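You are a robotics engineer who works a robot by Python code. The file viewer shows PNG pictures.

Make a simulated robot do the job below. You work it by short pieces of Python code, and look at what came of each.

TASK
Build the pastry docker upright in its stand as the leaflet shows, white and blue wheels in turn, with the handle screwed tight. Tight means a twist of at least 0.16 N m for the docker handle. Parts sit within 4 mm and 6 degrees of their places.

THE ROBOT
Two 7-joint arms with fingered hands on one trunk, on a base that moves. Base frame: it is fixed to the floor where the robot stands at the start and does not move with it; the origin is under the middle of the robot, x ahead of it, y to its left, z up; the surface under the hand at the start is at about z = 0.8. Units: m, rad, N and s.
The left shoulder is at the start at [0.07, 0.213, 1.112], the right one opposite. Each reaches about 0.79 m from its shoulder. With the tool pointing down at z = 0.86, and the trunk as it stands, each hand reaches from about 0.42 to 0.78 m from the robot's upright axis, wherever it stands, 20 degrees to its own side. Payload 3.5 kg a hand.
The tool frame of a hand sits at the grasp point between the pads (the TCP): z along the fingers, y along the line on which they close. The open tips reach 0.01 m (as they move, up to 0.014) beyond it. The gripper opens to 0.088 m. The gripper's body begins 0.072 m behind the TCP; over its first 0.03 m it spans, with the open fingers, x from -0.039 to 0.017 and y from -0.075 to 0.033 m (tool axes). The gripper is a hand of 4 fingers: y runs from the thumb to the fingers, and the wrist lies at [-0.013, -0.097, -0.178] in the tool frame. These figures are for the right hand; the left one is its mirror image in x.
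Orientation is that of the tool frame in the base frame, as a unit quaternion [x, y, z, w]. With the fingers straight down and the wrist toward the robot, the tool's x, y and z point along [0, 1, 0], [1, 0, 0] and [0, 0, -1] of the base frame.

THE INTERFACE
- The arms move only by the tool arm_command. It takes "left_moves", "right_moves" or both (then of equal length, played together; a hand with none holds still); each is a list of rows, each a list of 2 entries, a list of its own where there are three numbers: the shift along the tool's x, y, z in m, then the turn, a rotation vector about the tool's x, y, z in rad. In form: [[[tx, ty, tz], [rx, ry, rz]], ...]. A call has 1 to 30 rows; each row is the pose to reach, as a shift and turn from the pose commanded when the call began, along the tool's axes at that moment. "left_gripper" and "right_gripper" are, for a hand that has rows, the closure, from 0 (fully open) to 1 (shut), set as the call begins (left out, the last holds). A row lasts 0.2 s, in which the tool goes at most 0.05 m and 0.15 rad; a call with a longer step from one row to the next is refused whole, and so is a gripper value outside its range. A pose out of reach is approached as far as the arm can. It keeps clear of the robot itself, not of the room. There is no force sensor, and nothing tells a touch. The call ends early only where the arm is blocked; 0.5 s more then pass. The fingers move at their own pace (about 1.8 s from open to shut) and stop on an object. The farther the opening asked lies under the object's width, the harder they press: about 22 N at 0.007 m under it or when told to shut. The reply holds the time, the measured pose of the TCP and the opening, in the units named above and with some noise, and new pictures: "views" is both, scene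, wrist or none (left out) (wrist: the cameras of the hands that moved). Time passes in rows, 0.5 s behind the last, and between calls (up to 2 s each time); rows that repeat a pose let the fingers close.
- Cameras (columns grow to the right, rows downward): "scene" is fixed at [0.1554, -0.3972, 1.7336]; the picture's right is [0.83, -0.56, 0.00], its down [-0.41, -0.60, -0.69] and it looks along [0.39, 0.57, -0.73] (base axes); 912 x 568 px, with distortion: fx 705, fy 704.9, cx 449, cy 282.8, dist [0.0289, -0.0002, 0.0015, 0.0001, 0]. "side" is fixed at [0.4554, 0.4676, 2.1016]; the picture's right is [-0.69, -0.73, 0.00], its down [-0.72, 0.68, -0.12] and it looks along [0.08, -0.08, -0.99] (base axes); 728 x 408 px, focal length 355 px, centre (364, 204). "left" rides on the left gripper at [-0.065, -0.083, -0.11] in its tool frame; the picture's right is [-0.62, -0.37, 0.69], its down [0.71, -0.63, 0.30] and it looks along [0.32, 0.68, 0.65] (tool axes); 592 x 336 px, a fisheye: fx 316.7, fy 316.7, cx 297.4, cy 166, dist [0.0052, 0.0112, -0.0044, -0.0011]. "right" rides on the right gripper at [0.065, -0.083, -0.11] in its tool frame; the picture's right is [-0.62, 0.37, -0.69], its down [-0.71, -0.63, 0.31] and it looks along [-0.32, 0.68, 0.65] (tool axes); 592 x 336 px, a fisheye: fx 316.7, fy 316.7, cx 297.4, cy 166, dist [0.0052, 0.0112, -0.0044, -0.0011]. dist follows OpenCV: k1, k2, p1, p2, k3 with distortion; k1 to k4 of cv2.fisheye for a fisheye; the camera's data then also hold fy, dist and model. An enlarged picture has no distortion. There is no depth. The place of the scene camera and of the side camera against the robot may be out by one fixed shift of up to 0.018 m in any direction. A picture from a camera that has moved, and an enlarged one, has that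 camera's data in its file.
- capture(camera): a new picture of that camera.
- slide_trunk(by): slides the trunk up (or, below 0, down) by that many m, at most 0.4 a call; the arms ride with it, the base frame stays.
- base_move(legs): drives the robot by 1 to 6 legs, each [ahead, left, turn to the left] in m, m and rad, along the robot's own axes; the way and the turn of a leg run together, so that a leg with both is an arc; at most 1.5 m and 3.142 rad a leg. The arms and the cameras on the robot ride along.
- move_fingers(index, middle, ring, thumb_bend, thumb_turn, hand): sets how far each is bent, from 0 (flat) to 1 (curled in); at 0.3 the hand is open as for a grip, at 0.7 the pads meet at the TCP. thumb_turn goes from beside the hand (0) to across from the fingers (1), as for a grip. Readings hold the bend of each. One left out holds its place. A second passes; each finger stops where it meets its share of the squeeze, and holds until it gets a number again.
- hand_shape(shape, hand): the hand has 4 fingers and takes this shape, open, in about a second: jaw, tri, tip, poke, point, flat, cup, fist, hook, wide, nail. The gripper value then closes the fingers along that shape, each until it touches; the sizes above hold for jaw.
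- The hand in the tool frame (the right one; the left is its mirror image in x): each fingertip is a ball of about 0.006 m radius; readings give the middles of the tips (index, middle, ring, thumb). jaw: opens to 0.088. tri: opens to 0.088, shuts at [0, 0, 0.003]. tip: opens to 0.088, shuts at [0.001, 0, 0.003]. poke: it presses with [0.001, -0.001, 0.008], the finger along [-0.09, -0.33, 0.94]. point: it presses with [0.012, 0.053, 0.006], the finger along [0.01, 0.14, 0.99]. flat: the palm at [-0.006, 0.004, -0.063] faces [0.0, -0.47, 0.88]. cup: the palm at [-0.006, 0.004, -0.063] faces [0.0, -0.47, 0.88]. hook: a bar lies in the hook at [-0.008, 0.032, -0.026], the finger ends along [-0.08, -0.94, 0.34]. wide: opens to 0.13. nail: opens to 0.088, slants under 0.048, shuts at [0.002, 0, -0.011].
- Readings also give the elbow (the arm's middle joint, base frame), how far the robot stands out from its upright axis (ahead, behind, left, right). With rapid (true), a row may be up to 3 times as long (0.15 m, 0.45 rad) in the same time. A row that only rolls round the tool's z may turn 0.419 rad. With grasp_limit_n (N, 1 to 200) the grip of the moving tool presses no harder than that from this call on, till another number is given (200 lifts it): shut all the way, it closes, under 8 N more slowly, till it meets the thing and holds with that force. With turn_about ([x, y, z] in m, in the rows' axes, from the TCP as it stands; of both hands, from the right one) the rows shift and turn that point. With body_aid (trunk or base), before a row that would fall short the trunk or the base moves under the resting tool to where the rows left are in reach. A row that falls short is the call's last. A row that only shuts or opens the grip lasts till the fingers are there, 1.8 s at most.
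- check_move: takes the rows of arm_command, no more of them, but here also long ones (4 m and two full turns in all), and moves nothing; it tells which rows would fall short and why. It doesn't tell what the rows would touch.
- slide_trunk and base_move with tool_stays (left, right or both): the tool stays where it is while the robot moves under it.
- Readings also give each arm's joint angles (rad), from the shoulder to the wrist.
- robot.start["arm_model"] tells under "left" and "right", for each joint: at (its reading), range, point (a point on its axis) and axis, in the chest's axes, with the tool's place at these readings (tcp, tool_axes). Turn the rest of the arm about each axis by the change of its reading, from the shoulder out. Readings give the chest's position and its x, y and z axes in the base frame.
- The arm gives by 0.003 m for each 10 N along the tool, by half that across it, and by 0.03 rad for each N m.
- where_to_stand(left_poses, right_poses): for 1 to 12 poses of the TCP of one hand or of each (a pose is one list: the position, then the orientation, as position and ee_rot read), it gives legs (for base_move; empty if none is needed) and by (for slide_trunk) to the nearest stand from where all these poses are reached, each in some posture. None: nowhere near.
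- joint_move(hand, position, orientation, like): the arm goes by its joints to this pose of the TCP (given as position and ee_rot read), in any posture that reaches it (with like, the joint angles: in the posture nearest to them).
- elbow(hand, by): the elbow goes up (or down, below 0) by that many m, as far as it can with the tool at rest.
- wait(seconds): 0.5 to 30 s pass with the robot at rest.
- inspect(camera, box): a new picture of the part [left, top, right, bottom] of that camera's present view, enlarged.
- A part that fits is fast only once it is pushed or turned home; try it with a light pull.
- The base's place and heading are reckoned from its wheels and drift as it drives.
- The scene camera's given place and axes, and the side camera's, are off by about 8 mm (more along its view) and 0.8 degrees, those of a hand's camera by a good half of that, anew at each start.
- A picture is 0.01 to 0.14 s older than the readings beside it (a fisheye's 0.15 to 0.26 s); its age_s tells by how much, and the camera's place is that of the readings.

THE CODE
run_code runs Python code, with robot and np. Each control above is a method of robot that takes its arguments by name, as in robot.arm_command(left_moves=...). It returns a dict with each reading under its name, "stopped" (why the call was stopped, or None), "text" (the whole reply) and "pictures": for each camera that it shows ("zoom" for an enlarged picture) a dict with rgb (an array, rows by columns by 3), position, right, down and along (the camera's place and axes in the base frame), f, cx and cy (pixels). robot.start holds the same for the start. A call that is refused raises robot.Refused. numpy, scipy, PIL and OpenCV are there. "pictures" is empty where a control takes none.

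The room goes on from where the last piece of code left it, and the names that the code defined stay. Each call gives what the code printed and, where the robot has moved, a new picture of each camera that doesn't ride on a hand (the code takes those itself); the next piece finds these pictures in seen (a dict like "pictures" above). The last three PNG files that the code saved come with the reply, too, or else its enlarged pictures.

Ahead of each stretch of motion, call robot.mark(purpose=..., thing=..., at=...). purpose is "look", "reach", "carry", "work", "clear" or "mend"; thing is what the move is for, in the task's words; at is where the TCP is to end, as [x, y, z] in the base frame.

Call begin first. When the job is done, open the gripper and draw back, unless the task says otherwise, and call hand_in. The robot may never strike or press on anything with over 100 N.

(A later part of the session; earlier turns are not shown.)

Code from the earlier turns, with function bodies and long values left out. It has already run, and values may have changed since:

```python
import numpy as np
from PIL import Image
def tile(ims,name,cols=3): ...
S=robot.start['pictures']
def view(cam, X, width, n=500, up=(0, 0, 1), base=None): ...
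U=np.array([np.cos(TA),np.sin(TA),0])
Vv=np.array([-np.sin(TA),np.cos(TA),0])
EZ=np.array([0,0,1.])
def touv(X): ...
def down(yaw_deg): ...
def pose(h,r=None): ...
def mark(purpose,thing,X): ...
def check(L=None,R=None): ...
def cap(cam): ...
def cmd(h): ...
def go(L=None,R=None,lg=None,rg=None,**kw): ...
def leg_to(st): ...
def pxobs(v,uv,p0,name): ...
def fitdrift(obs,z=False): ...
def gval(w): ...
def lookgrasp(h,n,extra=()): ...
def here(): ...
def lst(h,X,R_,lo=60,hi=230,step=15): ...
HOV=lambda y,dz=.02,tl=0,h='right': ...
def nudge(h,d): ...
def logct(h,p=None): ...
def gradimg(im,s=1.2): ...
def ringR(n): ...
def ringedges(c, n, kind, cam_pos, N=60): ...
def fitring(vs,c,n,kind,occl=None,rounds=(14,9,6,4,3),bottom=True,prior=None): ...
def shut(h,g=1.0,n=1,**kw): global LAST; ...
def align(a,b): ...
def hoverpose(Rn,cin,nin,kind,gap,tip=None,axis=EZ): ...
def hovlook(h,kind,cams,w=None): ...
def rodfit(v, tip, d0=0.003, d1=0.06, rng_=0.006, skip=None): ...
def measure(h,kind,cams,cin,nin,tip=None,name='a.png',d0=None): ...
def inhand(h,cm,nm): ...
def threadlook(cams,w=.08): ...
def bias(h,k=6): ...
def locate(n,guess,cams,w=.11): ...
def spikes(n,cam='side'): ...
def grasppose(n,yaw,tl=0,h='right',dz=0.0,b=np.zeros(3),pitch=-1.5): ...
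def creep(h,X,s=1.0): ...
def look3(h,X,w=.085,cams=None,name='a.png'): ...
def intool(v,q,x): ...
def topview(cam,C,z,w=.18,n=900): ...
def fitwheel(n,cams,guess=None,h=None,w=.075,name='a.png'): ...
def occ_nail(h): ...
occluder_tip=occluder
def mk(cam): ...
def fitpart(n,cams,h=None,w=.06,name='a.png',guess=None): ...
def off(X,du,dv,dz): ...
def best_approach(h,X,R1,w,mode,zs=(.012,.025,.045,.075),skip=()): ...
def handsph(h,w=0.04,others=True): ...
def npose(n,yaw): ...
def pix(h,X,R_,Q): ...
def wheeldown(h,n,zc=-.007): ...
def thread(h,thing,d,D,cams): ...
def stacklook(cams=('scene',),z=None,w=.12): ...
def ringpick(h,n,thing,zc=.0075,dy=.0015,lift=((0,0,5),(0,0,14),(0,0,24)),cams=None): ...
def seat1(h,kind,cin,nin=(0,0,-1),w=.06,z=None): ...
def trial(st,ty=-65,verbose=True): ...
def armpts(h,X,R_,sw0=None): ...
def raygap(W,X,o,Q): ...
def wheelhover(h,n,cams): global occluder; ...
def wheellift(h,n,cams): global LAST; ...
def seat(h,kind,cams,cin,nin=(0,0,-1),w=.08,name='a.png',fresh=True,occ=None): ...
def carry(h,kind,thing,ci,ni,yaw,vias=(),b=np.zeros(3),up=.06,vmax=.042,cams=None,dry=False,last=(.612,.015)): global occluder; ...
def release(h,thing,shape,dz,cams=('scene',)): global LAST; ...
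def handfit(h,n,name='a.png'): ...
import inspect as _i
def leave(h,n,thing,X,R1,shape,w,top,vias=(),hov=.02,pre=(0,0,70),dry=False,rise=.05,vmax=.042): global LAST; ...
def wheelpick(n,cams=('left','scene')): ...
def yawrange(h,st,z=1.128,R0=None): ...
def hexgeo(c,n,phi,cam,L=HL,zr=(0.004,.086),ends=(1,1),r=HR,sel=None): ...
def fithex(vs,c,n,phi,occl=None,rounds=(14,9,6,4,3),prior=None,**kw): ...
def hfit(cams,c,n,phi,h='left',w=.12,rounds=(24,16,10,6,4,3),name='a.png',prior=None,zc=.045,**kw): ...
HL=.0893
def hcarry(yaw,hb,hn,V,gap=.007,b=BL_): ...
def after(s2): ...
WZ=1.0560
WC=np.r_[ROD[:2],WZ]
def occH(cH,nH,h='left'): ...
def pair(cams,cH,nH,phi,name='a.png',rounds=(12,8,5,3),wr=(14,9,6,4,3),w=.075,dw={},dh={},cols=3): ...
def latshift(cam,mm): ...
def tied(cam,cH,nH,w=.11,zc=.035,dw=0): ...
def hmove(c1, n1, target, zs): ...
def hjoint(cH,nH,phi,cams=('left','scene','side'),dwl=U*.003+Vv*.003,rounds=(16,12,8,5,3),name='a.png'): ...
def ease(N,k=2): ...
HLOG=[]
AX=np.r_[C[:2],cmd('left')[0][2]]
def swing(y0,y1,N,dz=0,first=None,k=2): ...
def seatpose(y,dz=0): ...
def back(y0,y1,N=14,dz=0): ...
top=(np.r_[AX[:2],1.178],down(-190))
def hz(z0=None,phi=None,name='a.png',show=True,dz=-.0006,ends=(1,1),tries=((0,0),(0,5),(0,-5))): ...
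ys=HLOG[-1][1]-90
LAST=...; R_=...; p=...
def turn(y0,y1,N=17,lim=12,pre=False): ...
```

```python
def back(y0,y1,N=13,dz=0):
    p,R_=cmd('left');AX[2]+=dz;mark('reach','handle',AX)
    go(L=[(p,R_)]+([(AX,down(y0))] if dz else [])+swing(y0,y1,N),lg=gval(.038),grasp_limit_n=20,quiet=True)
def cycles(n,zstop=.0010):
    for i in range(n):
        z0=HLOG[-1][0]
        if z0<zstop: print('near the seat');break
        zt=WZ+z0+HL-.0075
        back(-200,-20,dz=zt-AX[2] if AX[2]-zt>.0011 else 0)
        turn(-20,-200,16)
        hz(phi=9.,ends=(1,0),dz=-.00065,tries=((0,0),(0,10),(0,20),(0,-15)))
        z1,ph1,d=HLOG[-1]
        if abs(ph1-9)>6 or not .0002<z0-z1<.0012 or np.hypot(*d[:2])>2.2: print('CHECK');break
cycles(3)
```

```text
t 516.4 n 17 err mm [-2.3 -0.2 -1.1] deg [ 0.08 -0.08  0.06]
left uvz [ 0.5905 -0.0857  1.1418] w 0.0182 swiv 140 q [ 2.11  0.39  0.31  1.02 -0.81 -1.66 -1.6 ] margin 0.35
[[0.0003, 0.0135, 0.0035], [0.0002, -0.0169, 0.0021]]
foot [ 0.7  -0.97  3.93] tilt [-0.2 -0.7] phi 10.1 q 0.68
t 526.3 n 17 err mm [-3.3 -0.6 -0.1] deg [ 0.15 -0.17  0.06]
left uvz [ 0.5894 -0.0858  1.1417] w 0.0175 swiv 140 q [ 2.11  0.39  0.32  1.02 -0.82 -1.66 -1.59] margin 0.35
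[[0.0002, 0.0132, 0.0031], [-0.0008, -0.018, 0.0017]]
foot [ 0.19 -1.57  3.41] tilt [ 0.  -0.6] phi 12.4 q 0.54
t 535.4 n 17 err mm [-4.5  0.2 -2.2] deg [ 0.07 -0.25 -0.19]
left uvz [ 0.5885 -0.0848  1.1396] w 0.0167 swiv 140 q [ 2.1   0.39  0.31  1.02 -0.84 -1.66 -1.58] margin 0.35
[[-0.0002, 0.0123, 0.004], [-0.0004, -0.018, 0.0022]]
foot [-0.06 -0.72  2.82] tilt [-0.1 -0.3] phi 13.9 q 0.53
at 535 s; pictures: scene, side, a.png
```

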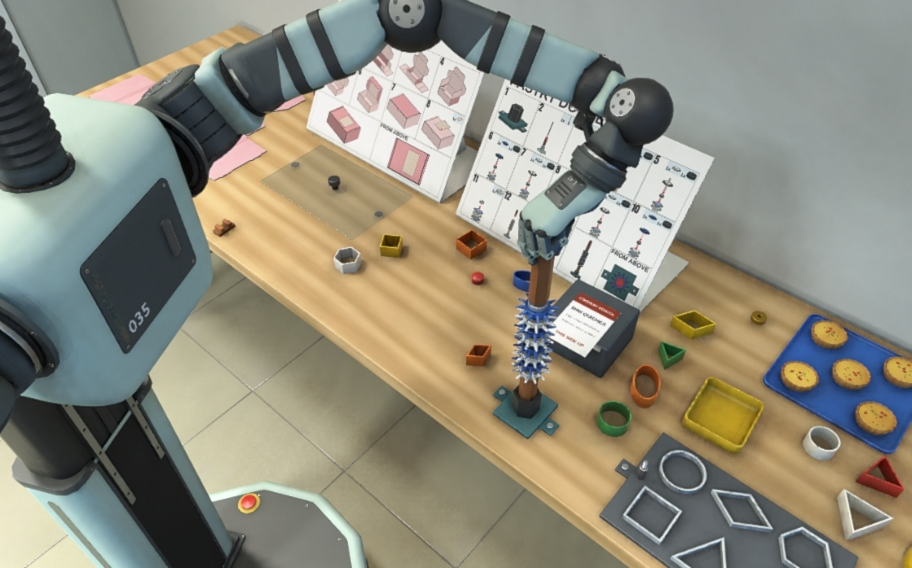

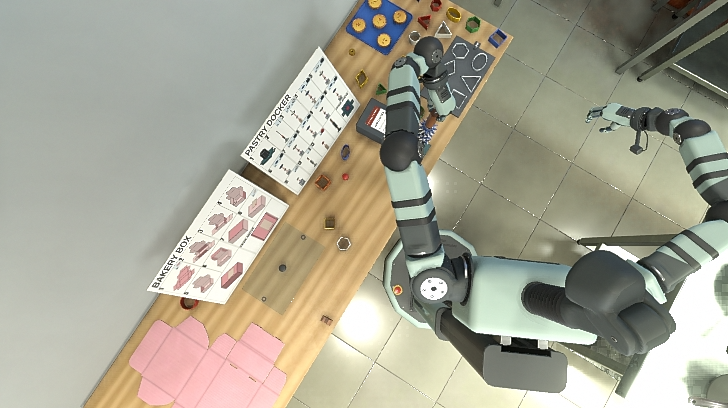

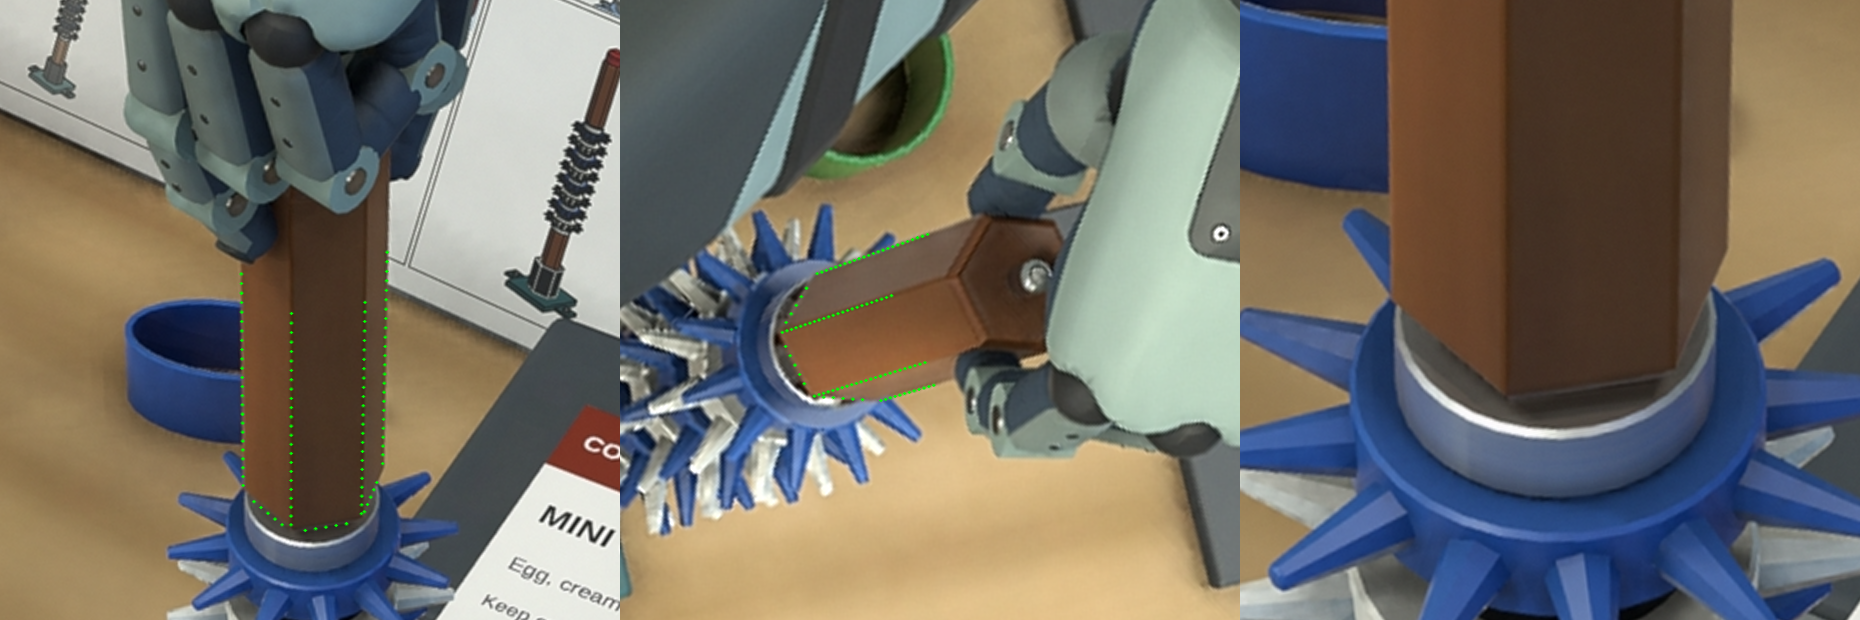

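```python
REF=np.array([.5917,-.0859])
def back(y0,y1,N=13,z=None):
    p,R_=cmd('left');m=touv(pose('left')[0]);tp=np.array(LAST['left_fingertips']);e=(REF-m[:2])*.8
    if np.hypot(*e)>.001: AX[:2]+=(U*e[0]+Vv*e[1])[:2]
    if z is not None and abs(z-m[2])>.0011: AX[2]+=z-m[2]
    mark('reach','handle',AX);moved=np.linalg.norm(AX-p)>1e-5
    go(L=[(p,R_)]+([(AX.copy(),down(y0))] if moved else [])+swing(y0,y1,N),lg=gval(.038),grasp_limit_n=20,quiet=True)
def cycles(n,zstop=.0010):
    for i in range(n):
        z0,ph0,_=HLOG[-1]
        if z0<zstop: print('near the seat');break
        ys=ph0-30
        back(-200,ys,z=WZ+z0+HL-.0078)
        print('start',touv(pose('left')[0]))
        turn(ys,-200,16)
        hz(phi=11.,ends=(1,0),dz=-.0006,tries=((0,0),(0,10),(0,20),(0,-15)))
        z1,ph1,d=HLOG[-1]
        if abs(ph1-11)>5 or not .0002<z0-z1<.0012 or np.hypot(*d[:2])>2.2: print('CHECK');break
cycles(3,.0012)
```

```text
Traceback (most recent call last):
  File "code276", line 13, in cycles
    back(-200,ys,z=WZ+z0+HL-.0078)
    ~~~~^^^^^^^^^^^^^^^^^^^^^^^^^^
  File "code276", line 7, in back
    go(L=[(p,R_)]+([(AX.copy(),down(y0))] if moved else [])+swing(y0,y1,N),lg=gval(.038),grasp_limit_n=20,quiet=True)
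    ~~^^^^^^^^^^^^^^^^^^^^^^^^^^^^^^^^^^^^^^^^^^^^^^^^^^^^^^^^^^^^^^^^^^^^^^^^^^^^^^^^^^^^^^^^^^^^^^^^^^^^^^^^^^^^^^^
  File "code35", line 7, in go
    r=_go(L,R,lg,rg,**kw)
  File "code30", line 35, in go
    if c!='OK': raise RuntimeError(c)
                ^^^^^^^^^^^^^^^^^^^^^
RuntimeError: left hand would fall short: row 15 (row 15: the arm would meet the robot's body; short by 0.0 m and 1.292 rad; another posture of the arm reaches the last pose; with body_aid the robot looks for a place from which the rows are in reach)
at 535 s; pictures: scene, side
```

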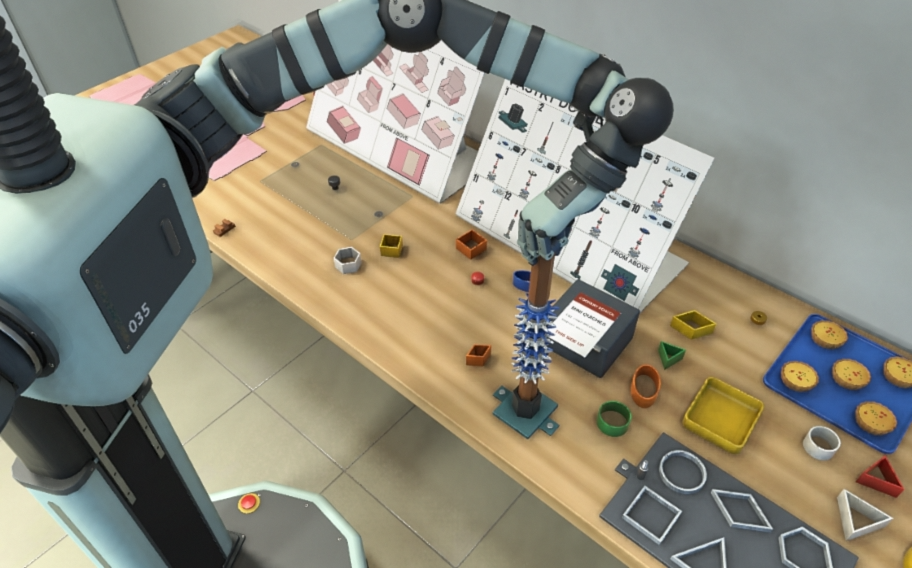

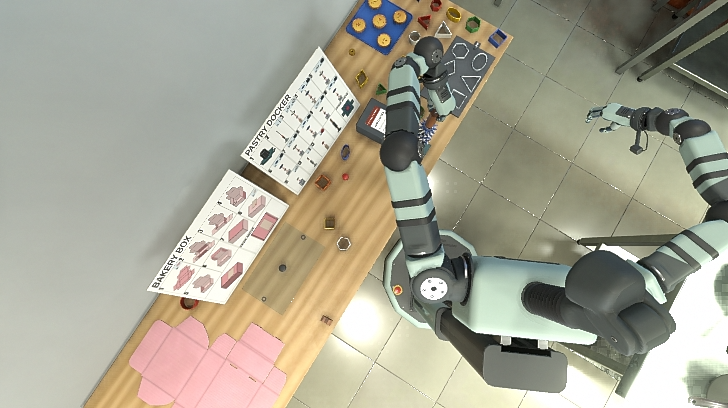

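```python
AX=cmd('left')[0].copy();YE=[-200.]
for y in(-18,-20,-22,-26):
    print(y,check(L=swing(-200,y,13)+swing(y,-210,16))[:110])
def cycles(n,zstop=.0010,ye=-210):
    for i in range(n):
        z0,ph0,_=HLOG[-1]
        if z0<zstop: print('near the seat');break
        ys=min(ph0-30,-22)
        back(YE[0],ys,z=WZ+z0+HL-.0078)
        print('start',ys,touv(pose('left')[0]))
        turn(ys,ye,16);YE[0]=ye;pe=ye+210+(ph0-30-ys)*.6+1
        hz(phi=pe,ends=(1,0),dz=-.0006,tries=((0,0),(0,10),(0,20),(0,-15)))
        z1,ph1,d=HLOG[-1]
        if abs(ph1-pe)>5 or not .0002<z0-z1<.0012 or np.hypot(*d[:2])>2.2: print('CHECK');break
cycles(3,.0012)
```

```text
-18 left hand would fall short: row 13, 14 (row 13: the arm would meet the robot's body; short by 0.001 m and 1.34
-20 OK
-22 OK
-26 OK
start -22 [ 0.5926 -0.0862  1.1413]
Traceback (most recent call last):
  File "code277", line 11, in cycles
    turn(ys,ye,16);YE[0]=ye;pe=ye+210+(ph0-30-ys)*.6+1
    ~~~~^^^^^^^^^^
  File "code274", line 4, in turn
    go(L=[(p,R_)]+swing(y0,y1,N),lg=1.0,grasp_limit_n=lim)
    ~~^^^^^^^^^^^^^^^^^^^^^^^^^^^^^^^^^^^^^^^^^^^^^^^^^^^^
  File "code35", line 7, in go
    r=_go(L,R,lg,rg,**kw)
  File "code30", line 35, in go
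    if c!='OK': raise RuntimeError(c)
                ^^^^^^^^^^^^^^^^^^^^^
RuntimeError: left hand would fall short: row 16, 17 (row 16: the arm would meet the robot's body; short by 0.0 m and 1.833 rad; another posture of the arm reaches the last pose; with body_aid the robot looks for a place from which the rows are in reach)
at 541 s; pictures: scene, side
```

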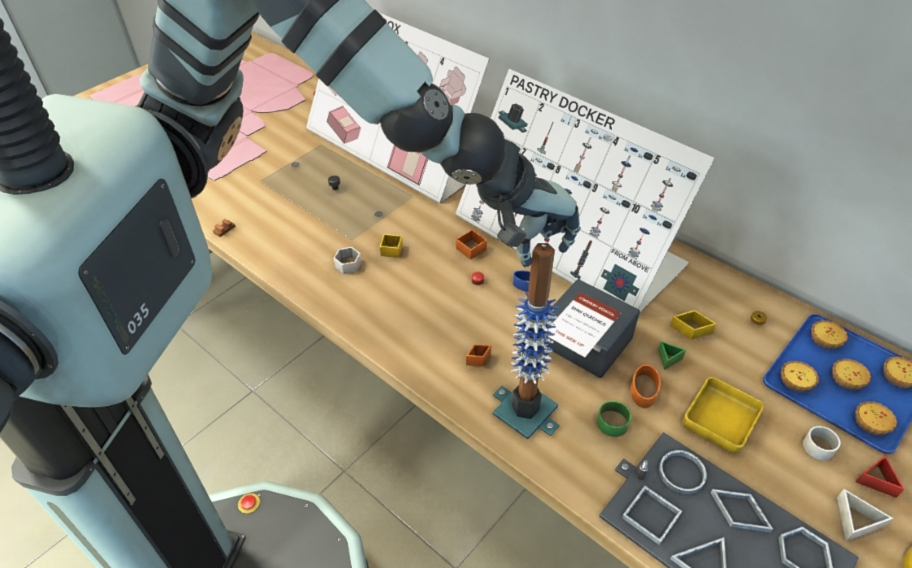

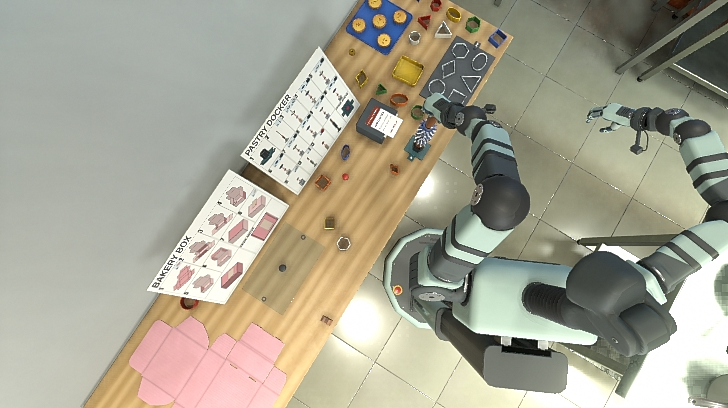

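```python
turn(-22,-200,16);YE[0]=-200.
hz(phi=14,ends=(1,0),dz=-.0006,tries=((0,0),(0,10),(0,20),(0,-15)))
```

```text
t 545.8 n 17 err mm [-2.9  0.1 -0.2] deg [ 0.08 -0.08  0.06]
left uvz [ 0.5925 -0.0862  1.1416] w 0.0166 swiv 138 q [ 2.09  0.4   0.34  0.99 -0.84 -1.68 -1.57] margin 0.33
[[0.0004, 0.0141, 0.004], [0.0009, -0.0171, 0.0019]]
foot [-4.64 -6.85  4.29] tilt [4.2 1.7] phi 14.3 q 0.57
at 546 s; pictures: scene, side, a.png
```

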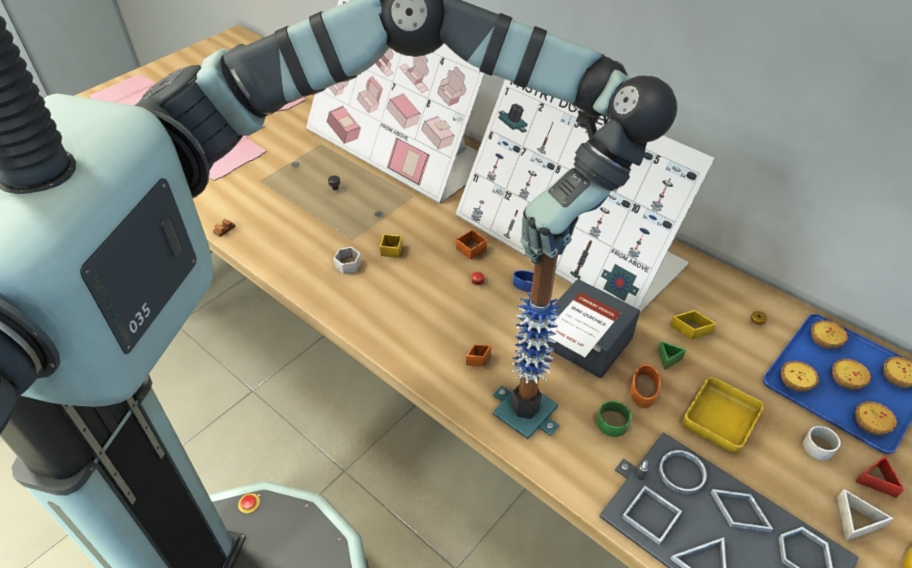

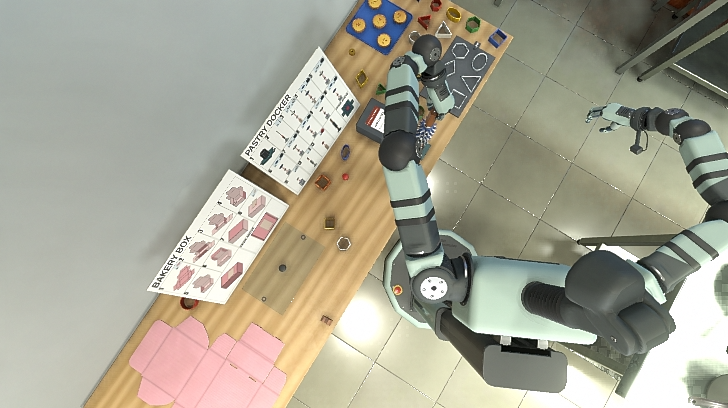

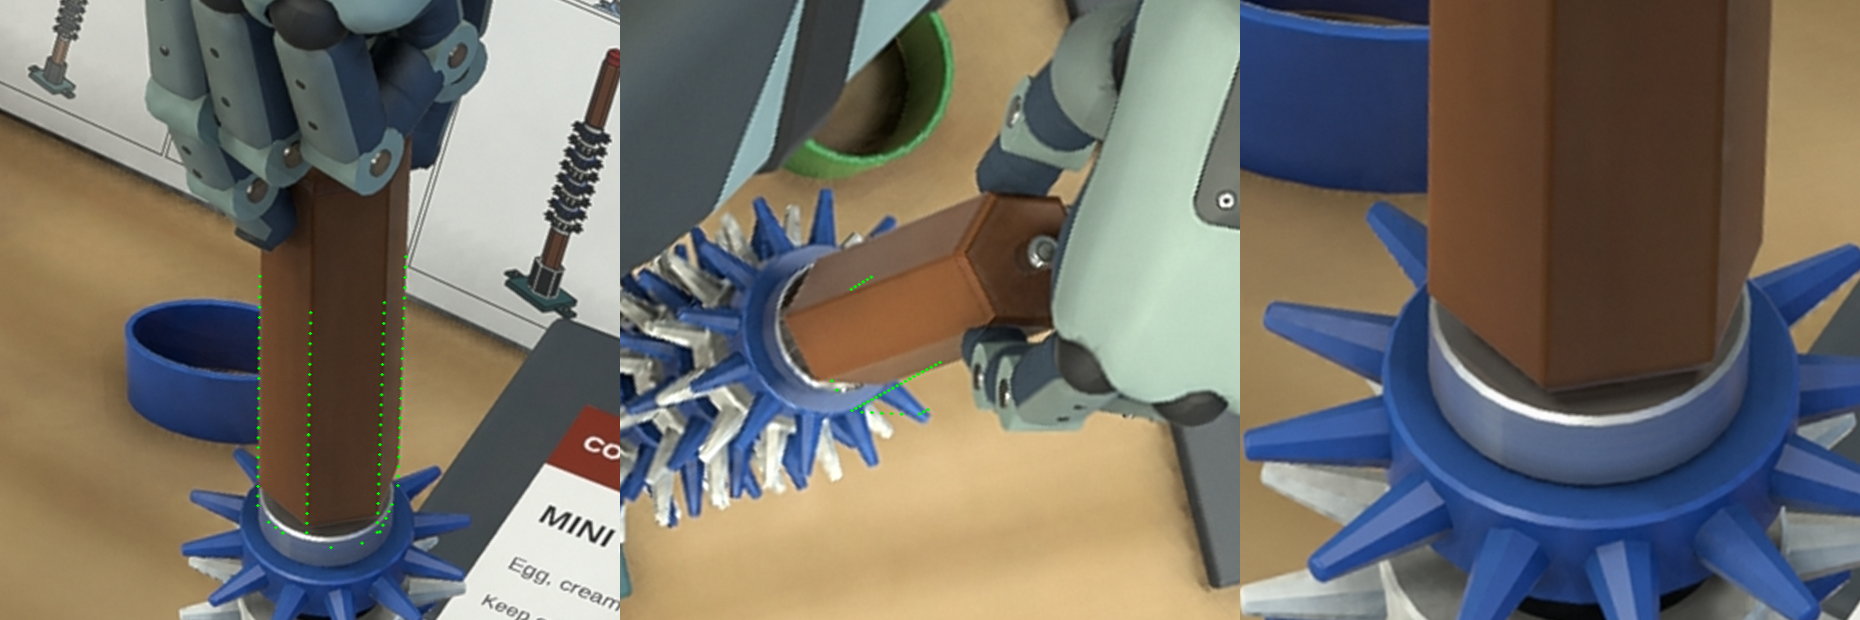

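```python
HLOG.pop()
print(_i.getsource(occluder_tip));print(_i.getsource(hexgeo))
def hz2(z0,phi,name='a.png',offs=((0,0),(.002,0),(-.002,0),(0,.002),(0,-.002)),dps=(0,),new=True):
    if new: S['scene']=cap('scene');S['side']=cap('side')
    vs=[view(c_,WC+EZ*.05,.115,620) for c_ in('scene','side')];oc=occluder_tip('left');out=[]
    for du,dv in offs:
      for dp in dps:
        c0=WC+EZ*z0+U*du+Vv*dv
        pr=lambda a,b:np.r_[(b-EZ)/.01,(a[2]-WZ-z0)/.0002,(a[:2]-c0[:2])/.001]
        r=fithex(vs,c0,EZ,np.radians(phi+dp),oc,rounds=(9,6,4),ends=(0,0),zr=(.003,.06),prior=pr)
        r=fithex(vs,r[0],r[1],r[2],oc,rounds=(4,3,3),ends=(1,0),zr=(.003,.06),prior=lambda a,b:(b-EZ)/.02)
        cnt=[int(((im[...,1]==255)&(im[...,0]<40)).sum()) for im in r[3]]
        print((du,dv,dp),'foot',(touv(r[0]-WC)*1e3).round(2),'tilt',np.degrees(touv(r[1])[:2]).round(1),'phi %.1f q %.2f'%(np.degrees(r[2]),r[4]),cnt)
        out.append((sum(cnt)/(r[4]+.6),r))
    r=max(out,key=lambda t:t[0])[1];g=view('scene',WC,.05,620)
    tile([Image.fromarray(i) for i in r[3]]+[Image.fromarray(g['rgb'])],name,3)
    return r
r=hz2(.0022,14)
```

```text
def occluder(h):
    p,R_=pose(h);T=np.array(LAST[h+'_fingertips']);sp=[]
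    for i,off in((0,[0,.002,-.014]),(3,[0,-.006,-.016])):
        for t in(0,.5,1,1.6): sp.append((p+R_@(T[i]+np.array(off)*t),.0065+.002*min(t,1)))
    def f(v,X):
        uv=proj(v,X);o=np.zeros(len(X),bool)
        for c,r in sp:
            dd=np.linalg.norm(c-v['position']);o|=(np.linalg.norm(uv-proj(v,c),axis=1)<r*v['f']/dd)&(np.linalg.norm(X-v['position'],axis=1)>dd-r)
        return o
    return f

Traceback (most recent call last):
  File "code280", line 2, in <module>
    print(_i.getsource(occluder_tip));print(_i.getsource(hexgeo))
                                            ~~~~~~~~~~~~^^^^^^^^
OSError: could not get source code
at 546 s; pictures: none, as the robot has not moved
```

```python
def hz2(z0,phi,name='a.png',offs=((0,0),(.002,0),(-.002,0),(0,.002),(0,-.002)),dps=(0,),new=True):
    if new: S['scene']=cap('scene');S['side']=cap('side')
    vs=[view(c_,WC+EZ*.05,.115,620) for c_ in('scene','side')];oc=occluder_tip('left');out=[]
    for du,dv in offs:
      for dp in dps:
        c0=WC+EZ*z0+U*du+Vv*dv
        pr=lambda a,b:np.r_[(b-EZ)/.01,(a[2]-WZ-z0)/.0002,(a[:2]-c0[:2])/.001]
        r=fithex(vs,c0,EZ,np.radians(phi+dp),oc,rounds=(9,6,4),ends=(0,0),zr=(.003,.06),prior=pr)
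        r=fithex(vs,r[0],r[1],r[2],oc,rounds=(4,3,3),ends=(1,0),zr=(.003,.06),prior=lambda a,b:(b-EZ)/.02)
        cnt=[int(((im[...,1]==255)&(im[...,0]<40)).sum()) for im in r[3]]
        print((du,dv,dp),'foot',(touv(r[0]-WC)*1e3).round(2),'tilt',np.degrees(touv(r[1])[:2]).round(1),'phi %.1f q %.2f'%(np.degrees(r[2]),r[4]),cnt)
        out.append((sum(cnt)/(r[4]+.6),r))
    r=max(out,key=lambda t:t[0])[1];g=view('scene',WC,.05,620)
    tile([Image.fromarray(i) for i in r[3]]+[Image.fromarray(g['rgb'])],name,3)
    return r
r=hz2(.0022,14)
```

```text
(0, 0, 0) foot [1.39 0.99 1.95] tilt [-5.7 -4.1] phi 5.4 q 0.79 [105, 152]
(0.002, 0, 0) foot [2.09 0.61 1.56] tilt [1.2 0.2] phi 15.4 q 0.57 [94, 215]
(-0.002, 0, 0) foot [-1.67 -0.91  2.57] tilt [-1.  -1.3] phi 8.4 q 0.51 [104, 101]
(0, 0.002, 0) foot [2.31 0.55 1.61] tilt [0.7 0. ] phi 16.7 q 0.62 [97, 216]
(0, -0.002, 0) foot [ 0.53 -3.67  1.19] tilt [-2.4 -2.3] phi 14.4 q 0.53 [237, 90]
at 546 s; pictures: a.png
```

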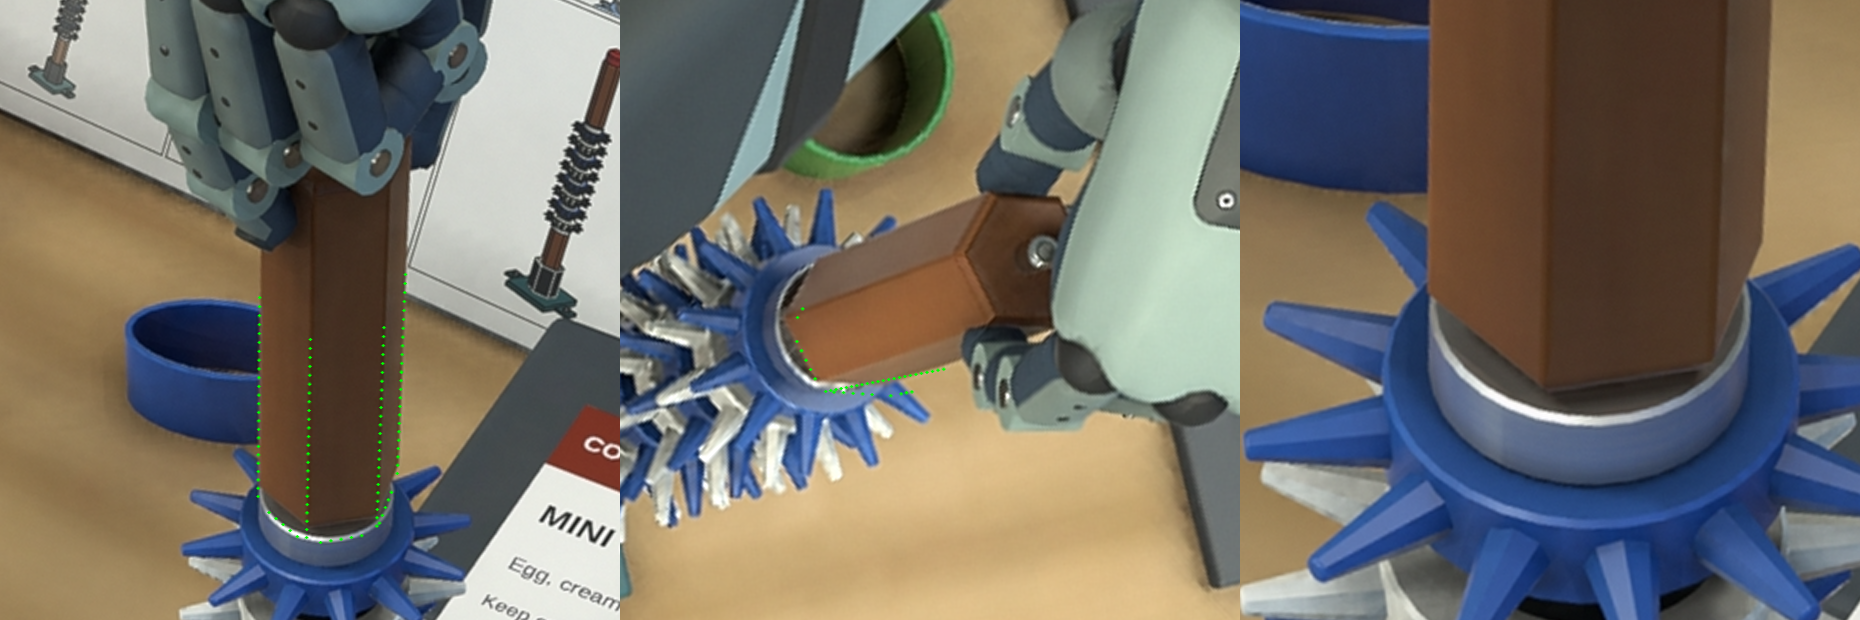

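```python
r=hz2(.0022,14,offs=((.002,-.002),(.003,-.003),(.002,-.004),(.003,-.001),(.001,-.003)),new=False)
S['left']=cap('left')
g=view('left',WC+EZ*.06,.13,700);g2=view('side',WC+EZ*.05,.115,700)
tile([Image.fromarray(g['rgb']),Image.fromarray(g2['rgb'])],'b.png',2)
print(LAST['left_fingertips'])
```

```text
(0.002, -0.002, 0) foot [ 2.86 -2.35  2.15] tilt [ 0.4 -0.7] phi 13.8 q 0.51 [237, 221]
(0.003, -0.003, 0) foot [ 2.86 -2.36  2.14] tilt [ 0.4 -0.7] phi 13.8 q 0.52 [240, 218]
(0.002, -0.004, 0) foot [ 2.86 -2.35  2.13] tilt [ 0.4 -0.7] phi 13.8 q 0.61 [243, 221]
(0.003, -0.001, 0) foot [ 2.86 -2.35  2.13] tilt [ 0.4 -0.7] phi 13.7 q 0.50 [246, 221]
(0.001, -0.003, 0) foot [ 2.85 -2.35  2.16] tilt [ 0.4 -0.7] phi 13.8 q 0.56 [237, 221]
[[0.0004, 0.0141, 0.004], [0.0071, -0.0016, -0.0487], [0.0213, -0.0037, -0.0554], [0.0009, -0.0171, 0.0019]]
at 546 s; pictures: a.png, b.png
```

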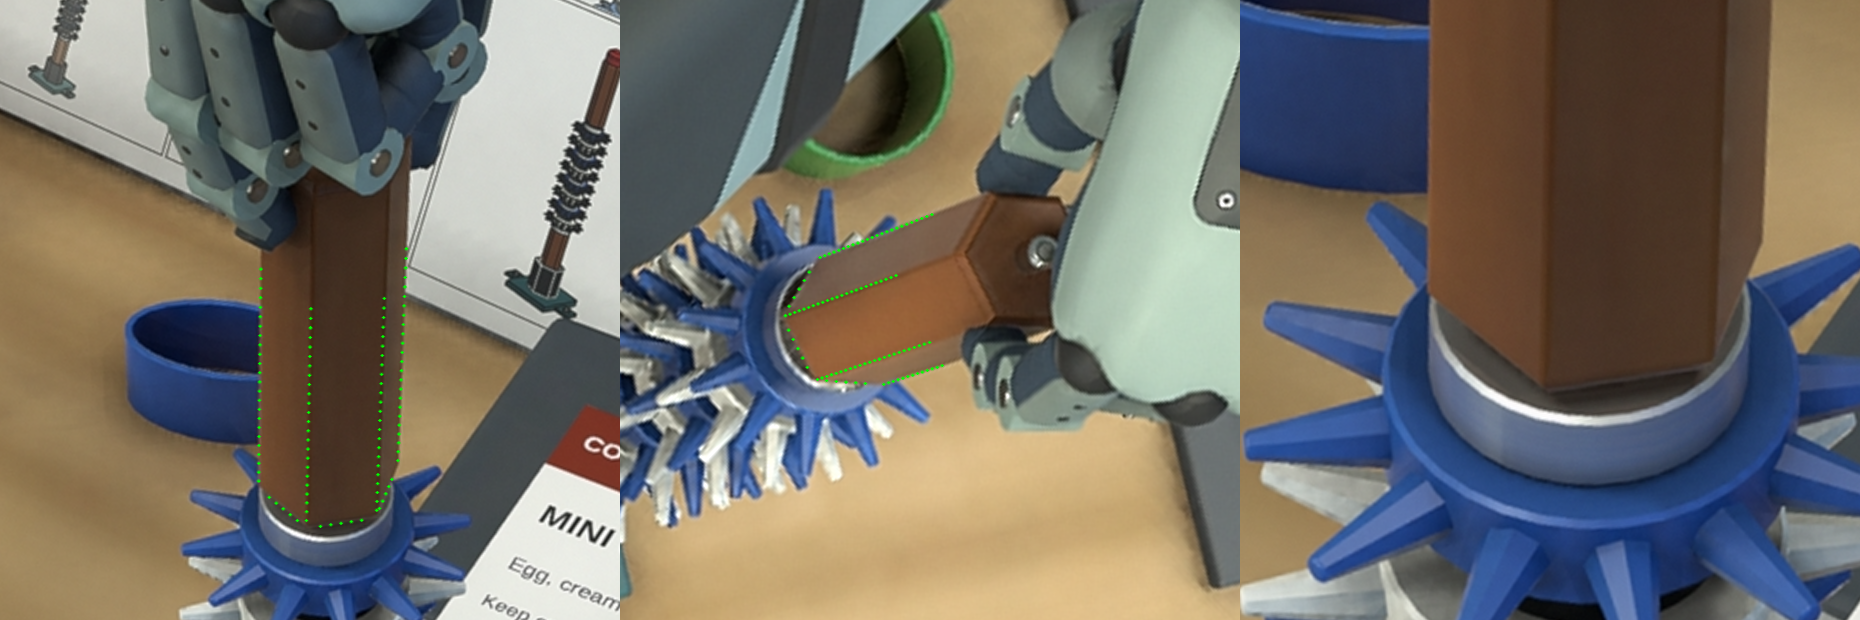

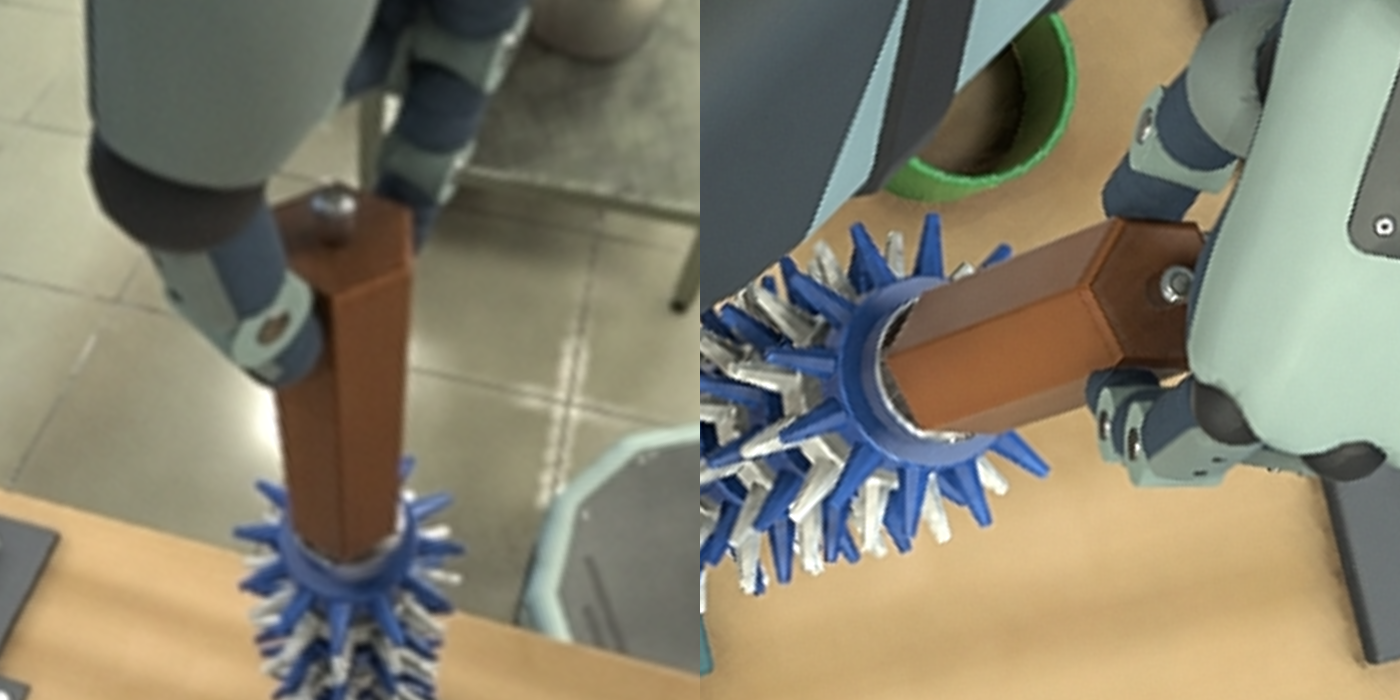

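```python
HLOG.append((.00214,13.8,np.array([2.86,-2.35,2.14])))
REF=np.array([.5913,-.0853])
back(-200,-22,z=WZ+.00214+HL-.0078)
print(touv(pose('left')[0]),AX)
r=hz2(.00214,13.8,offs=((0,0),(.001,-.001),(.002,-.002),(.003,-.002)))
```

```text
[ 0.5917 -0.0866  1.139 ] [0.5966 0.0694 1.1398]
(0, 0, 0) foot [0.06 0.15 2.19] tilt [-0.1 -0. ] phi 14.0 q 0.56 [249, 227]
(0.001, -0.001, 0) foot [0.04 0.14 2.2 ] tilt [-0.1  0. ] phi 14.0 q 0.54 [243, 227]
(0.002, -0.002, 0) foot [ 0.32 -3.76  1.62] tilt [-0.1 -1. ] phi 12.8 q 0.69 [95, 201]
(0.003, -0.002, 0) foot [ 4.95 -1.89  1.22] tilt [-2.6 -1.6] phi 12.2 q 0.49 [86, 92]
at 551 s; pictures: scene, side, a.png
```

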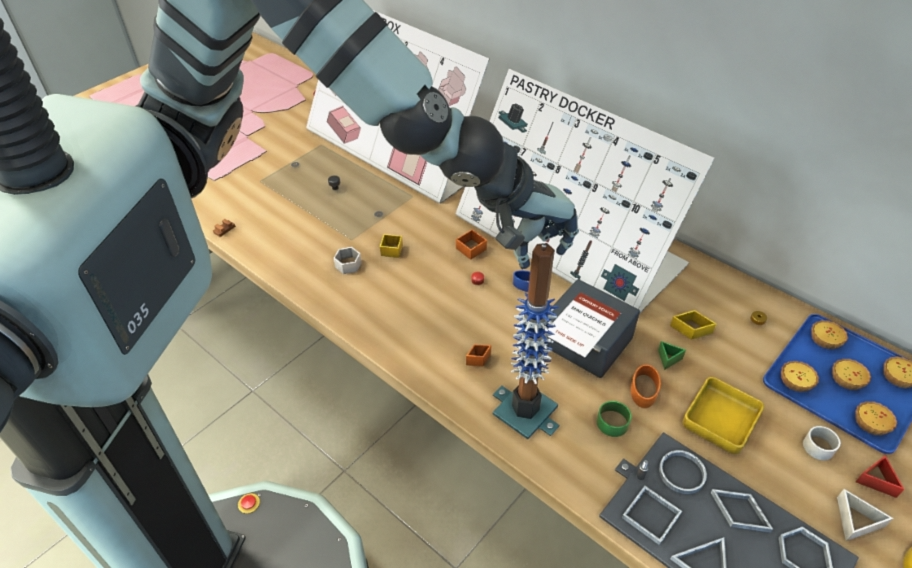

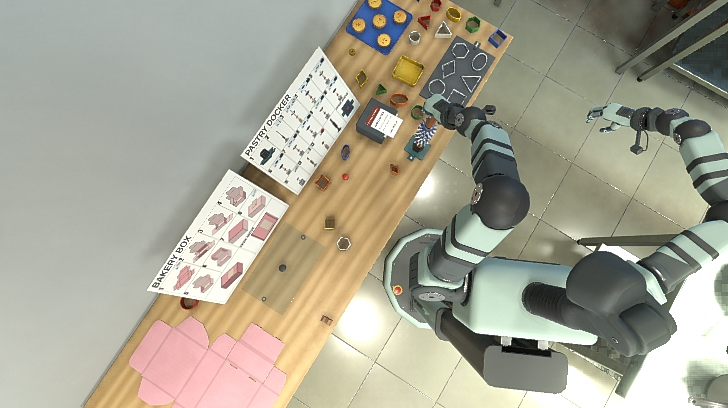

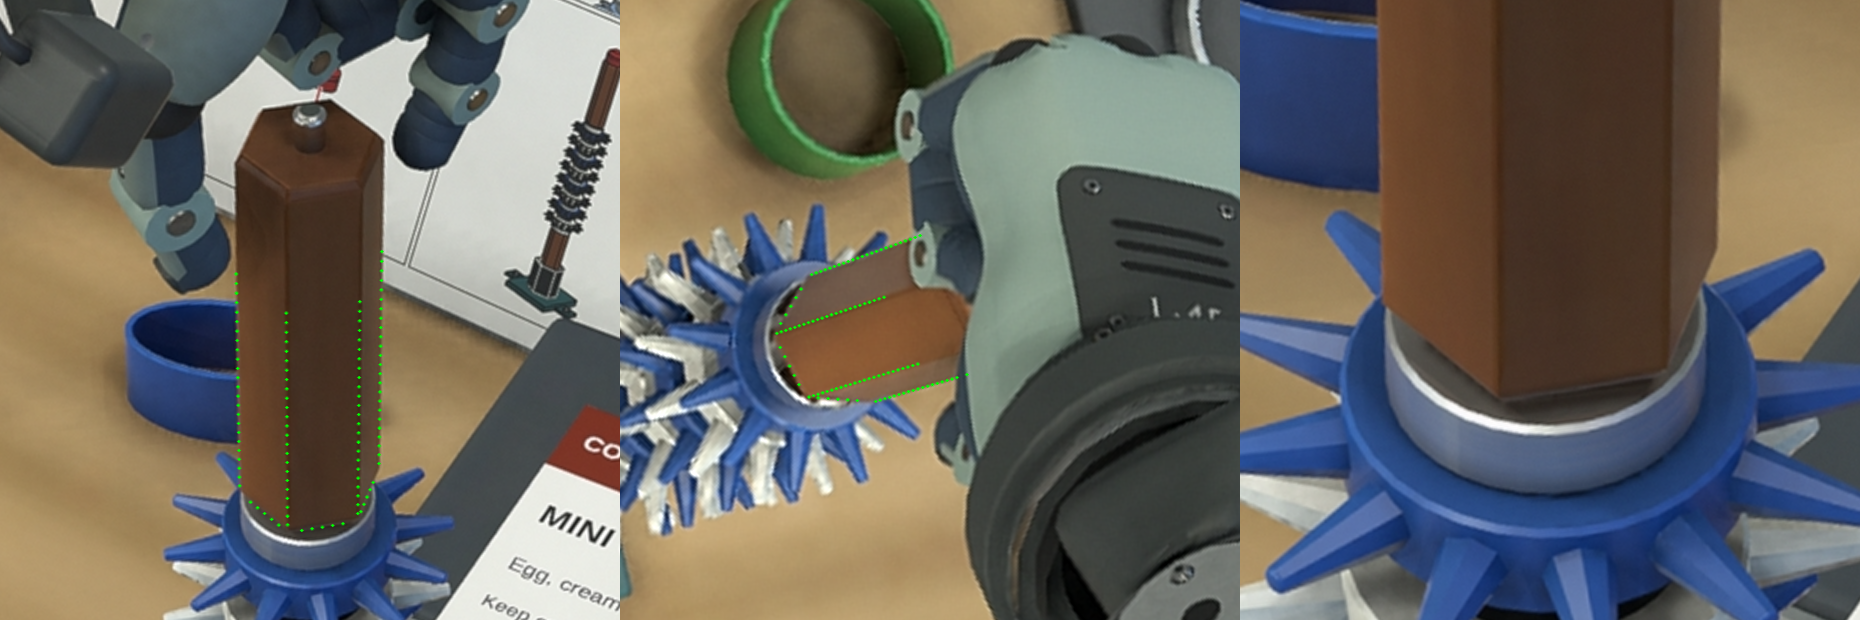

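```python
turn(-22,-200,16);YE[0]=-200.
r=hz2(.0016,14,offs=((0,0),(.0015,-.0015),(.003,-.002),(-.001,-.001)))
```

```text
t 555.5 n 17 err mm [-1.9  2.1  0.2] deg [-0.34 -0.31 -0.27]
left uvz [ 0.5931 -0.0838  1.14  ] w 0.0002 swiv 139 q [ 2.09  0.4   0.31  1.   -0.85 -1.66 -1.57] margin 0.34
[[-0.0015, 0.0047, 0.0047], [-0.0072, 0.0016, -0.0002]]
(0, 0, 0) foot [0.5  3.39 0.25] tilt [ 2.9 -1.4] phi 17.7 q 0.77 [112, 196]
(0.0015, -0.0015, 0) foot [2.26 2.56 1.72] tilt [ 1.5 -2.1] phi 20.9 q 0.86 [69, 217]
(0.003, -0.002, 0) foot [2.48 3.3  2.36] tilt [ 1.6 -1.1] phi 24.1 q 1.06 [119, 228]
(-0.001, -0.001, 0) foot [-0.01  3.47  0.91] tilt [-0.7 -1.9] phi 29.4 q 1.14 [128, 105]
at 555 s; pictures: scene, side, a.png
```

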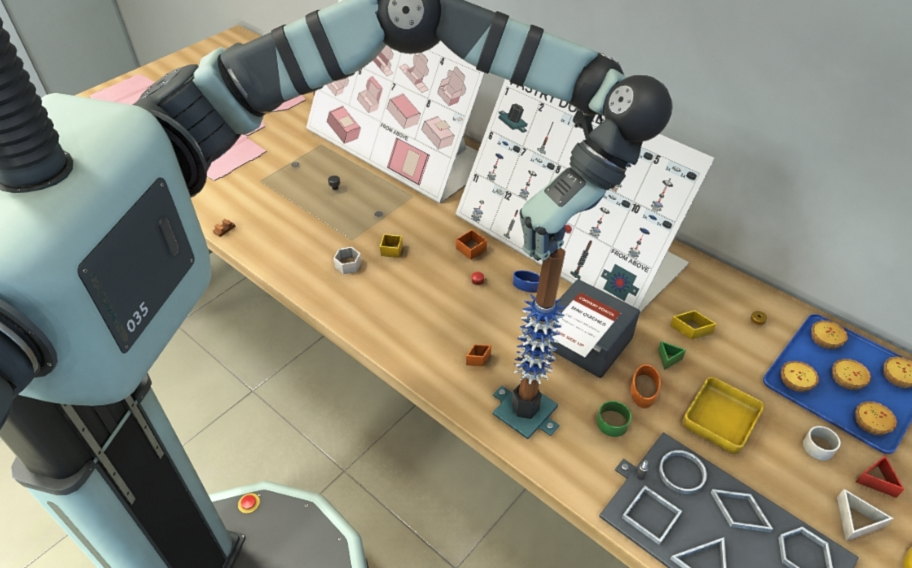

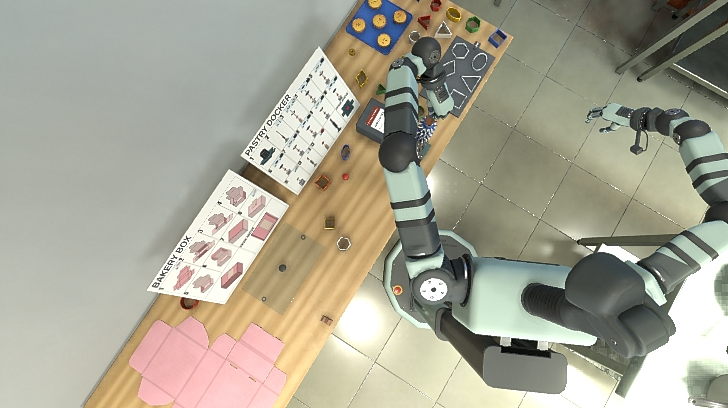

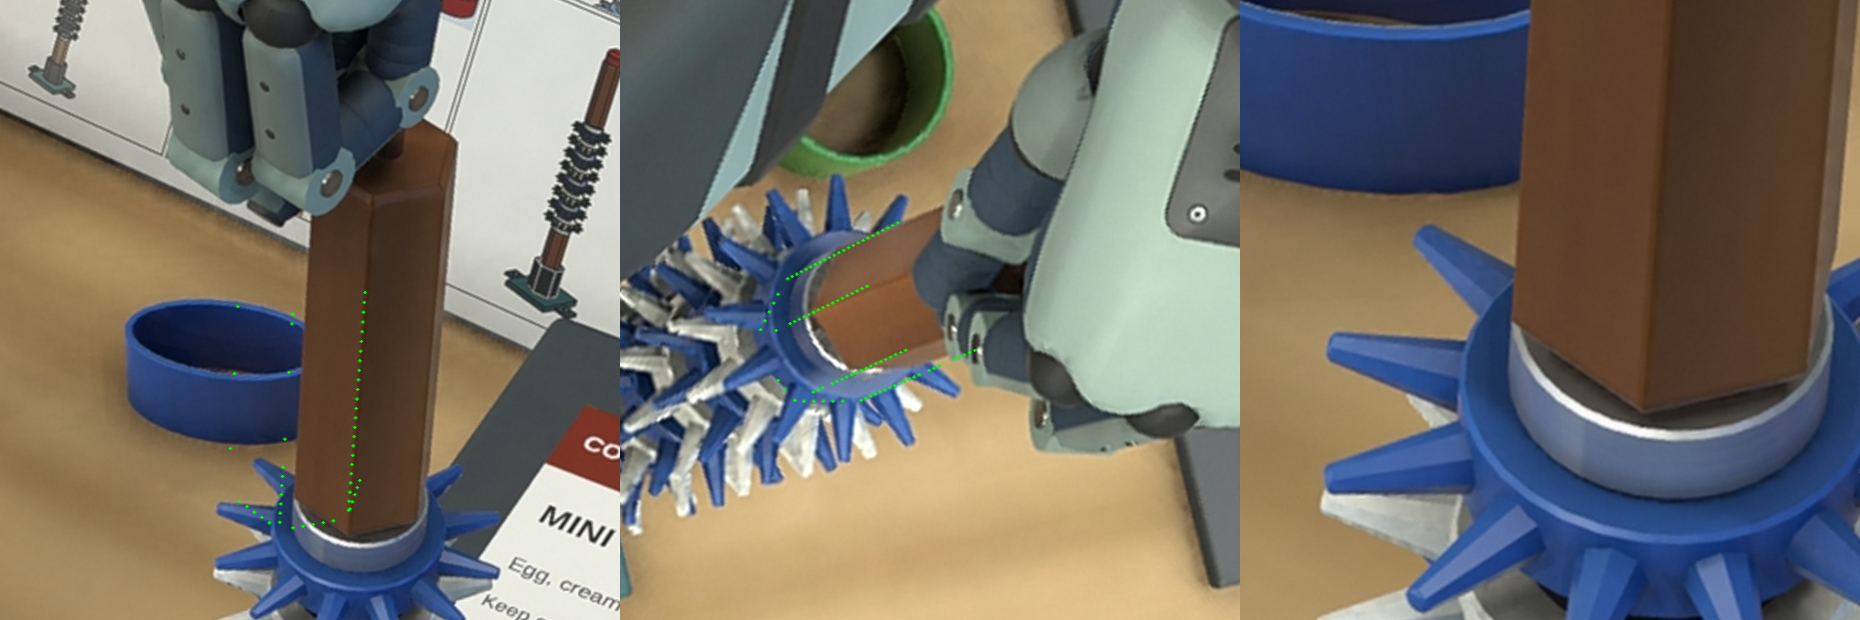

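```python
mark('mend','handle',AX)
p,R_=cmd('left')
go(L=[(p,R_)]*2,lg=gval(.040),grasp_limit_n=20)
print(LAST['left_fingertips'])
r=hz2(.0016,20,offs=((0,0),(.0015,-.0015)),dps=(-10,5,20))
```

```text
t 557.5 n 2 err mm [-2.4 -0.7  0.5] deg [-0.09 -0.24  0.06]
left uvz [ 0.5918 -0.0864  1.1403] w 0.0406 swiv 139 q [ 2.1   0.39  0.32  1.01 -0.85 -1.66 -1.57] margin 0.35
[[0.0001, 0.026, 0.0028], [0.0072, -0.003, -0.0397], [0.021, -0.0055, -0.0476], [-0.0002, -0.0275, 0.0025]]
(0, 0, -10) foot [-0.04 -0.08 -0.52] tilt [0.1 0.2] phi 20.2 q 0.52 [256, 246]
(0, 0, 5) foot [-0.04 -0.08 -0.52] tilt [0.1 0.2] phi 20.2 q 0.53 [244, 243]
(0, 0, 20) foot [ 1.06  1.21 -0.71] tilt [-1. -1.] phi 45.5 q 0.58 [150, 161]
(0.0015, -0.0015, -10) foot [-0.03 -0.07 -0.5 ] tilt [0.1 0.1] phi 20.2 q 0.51 [243, 258]
(0.0015, -0.0015, 5) foot [-0.04 -0.08 -0.51] tilt [0.1 0.2] phi 20.2 q 0.52 [244, 258]
(0.0015, -0.0015, 20) foot [1.71 1.5  0.1 ] tilt [1.2 0.5] phi 45.0 q 0.52 [136, 132]
at 558 s; pictures: scene, side, a.png
```

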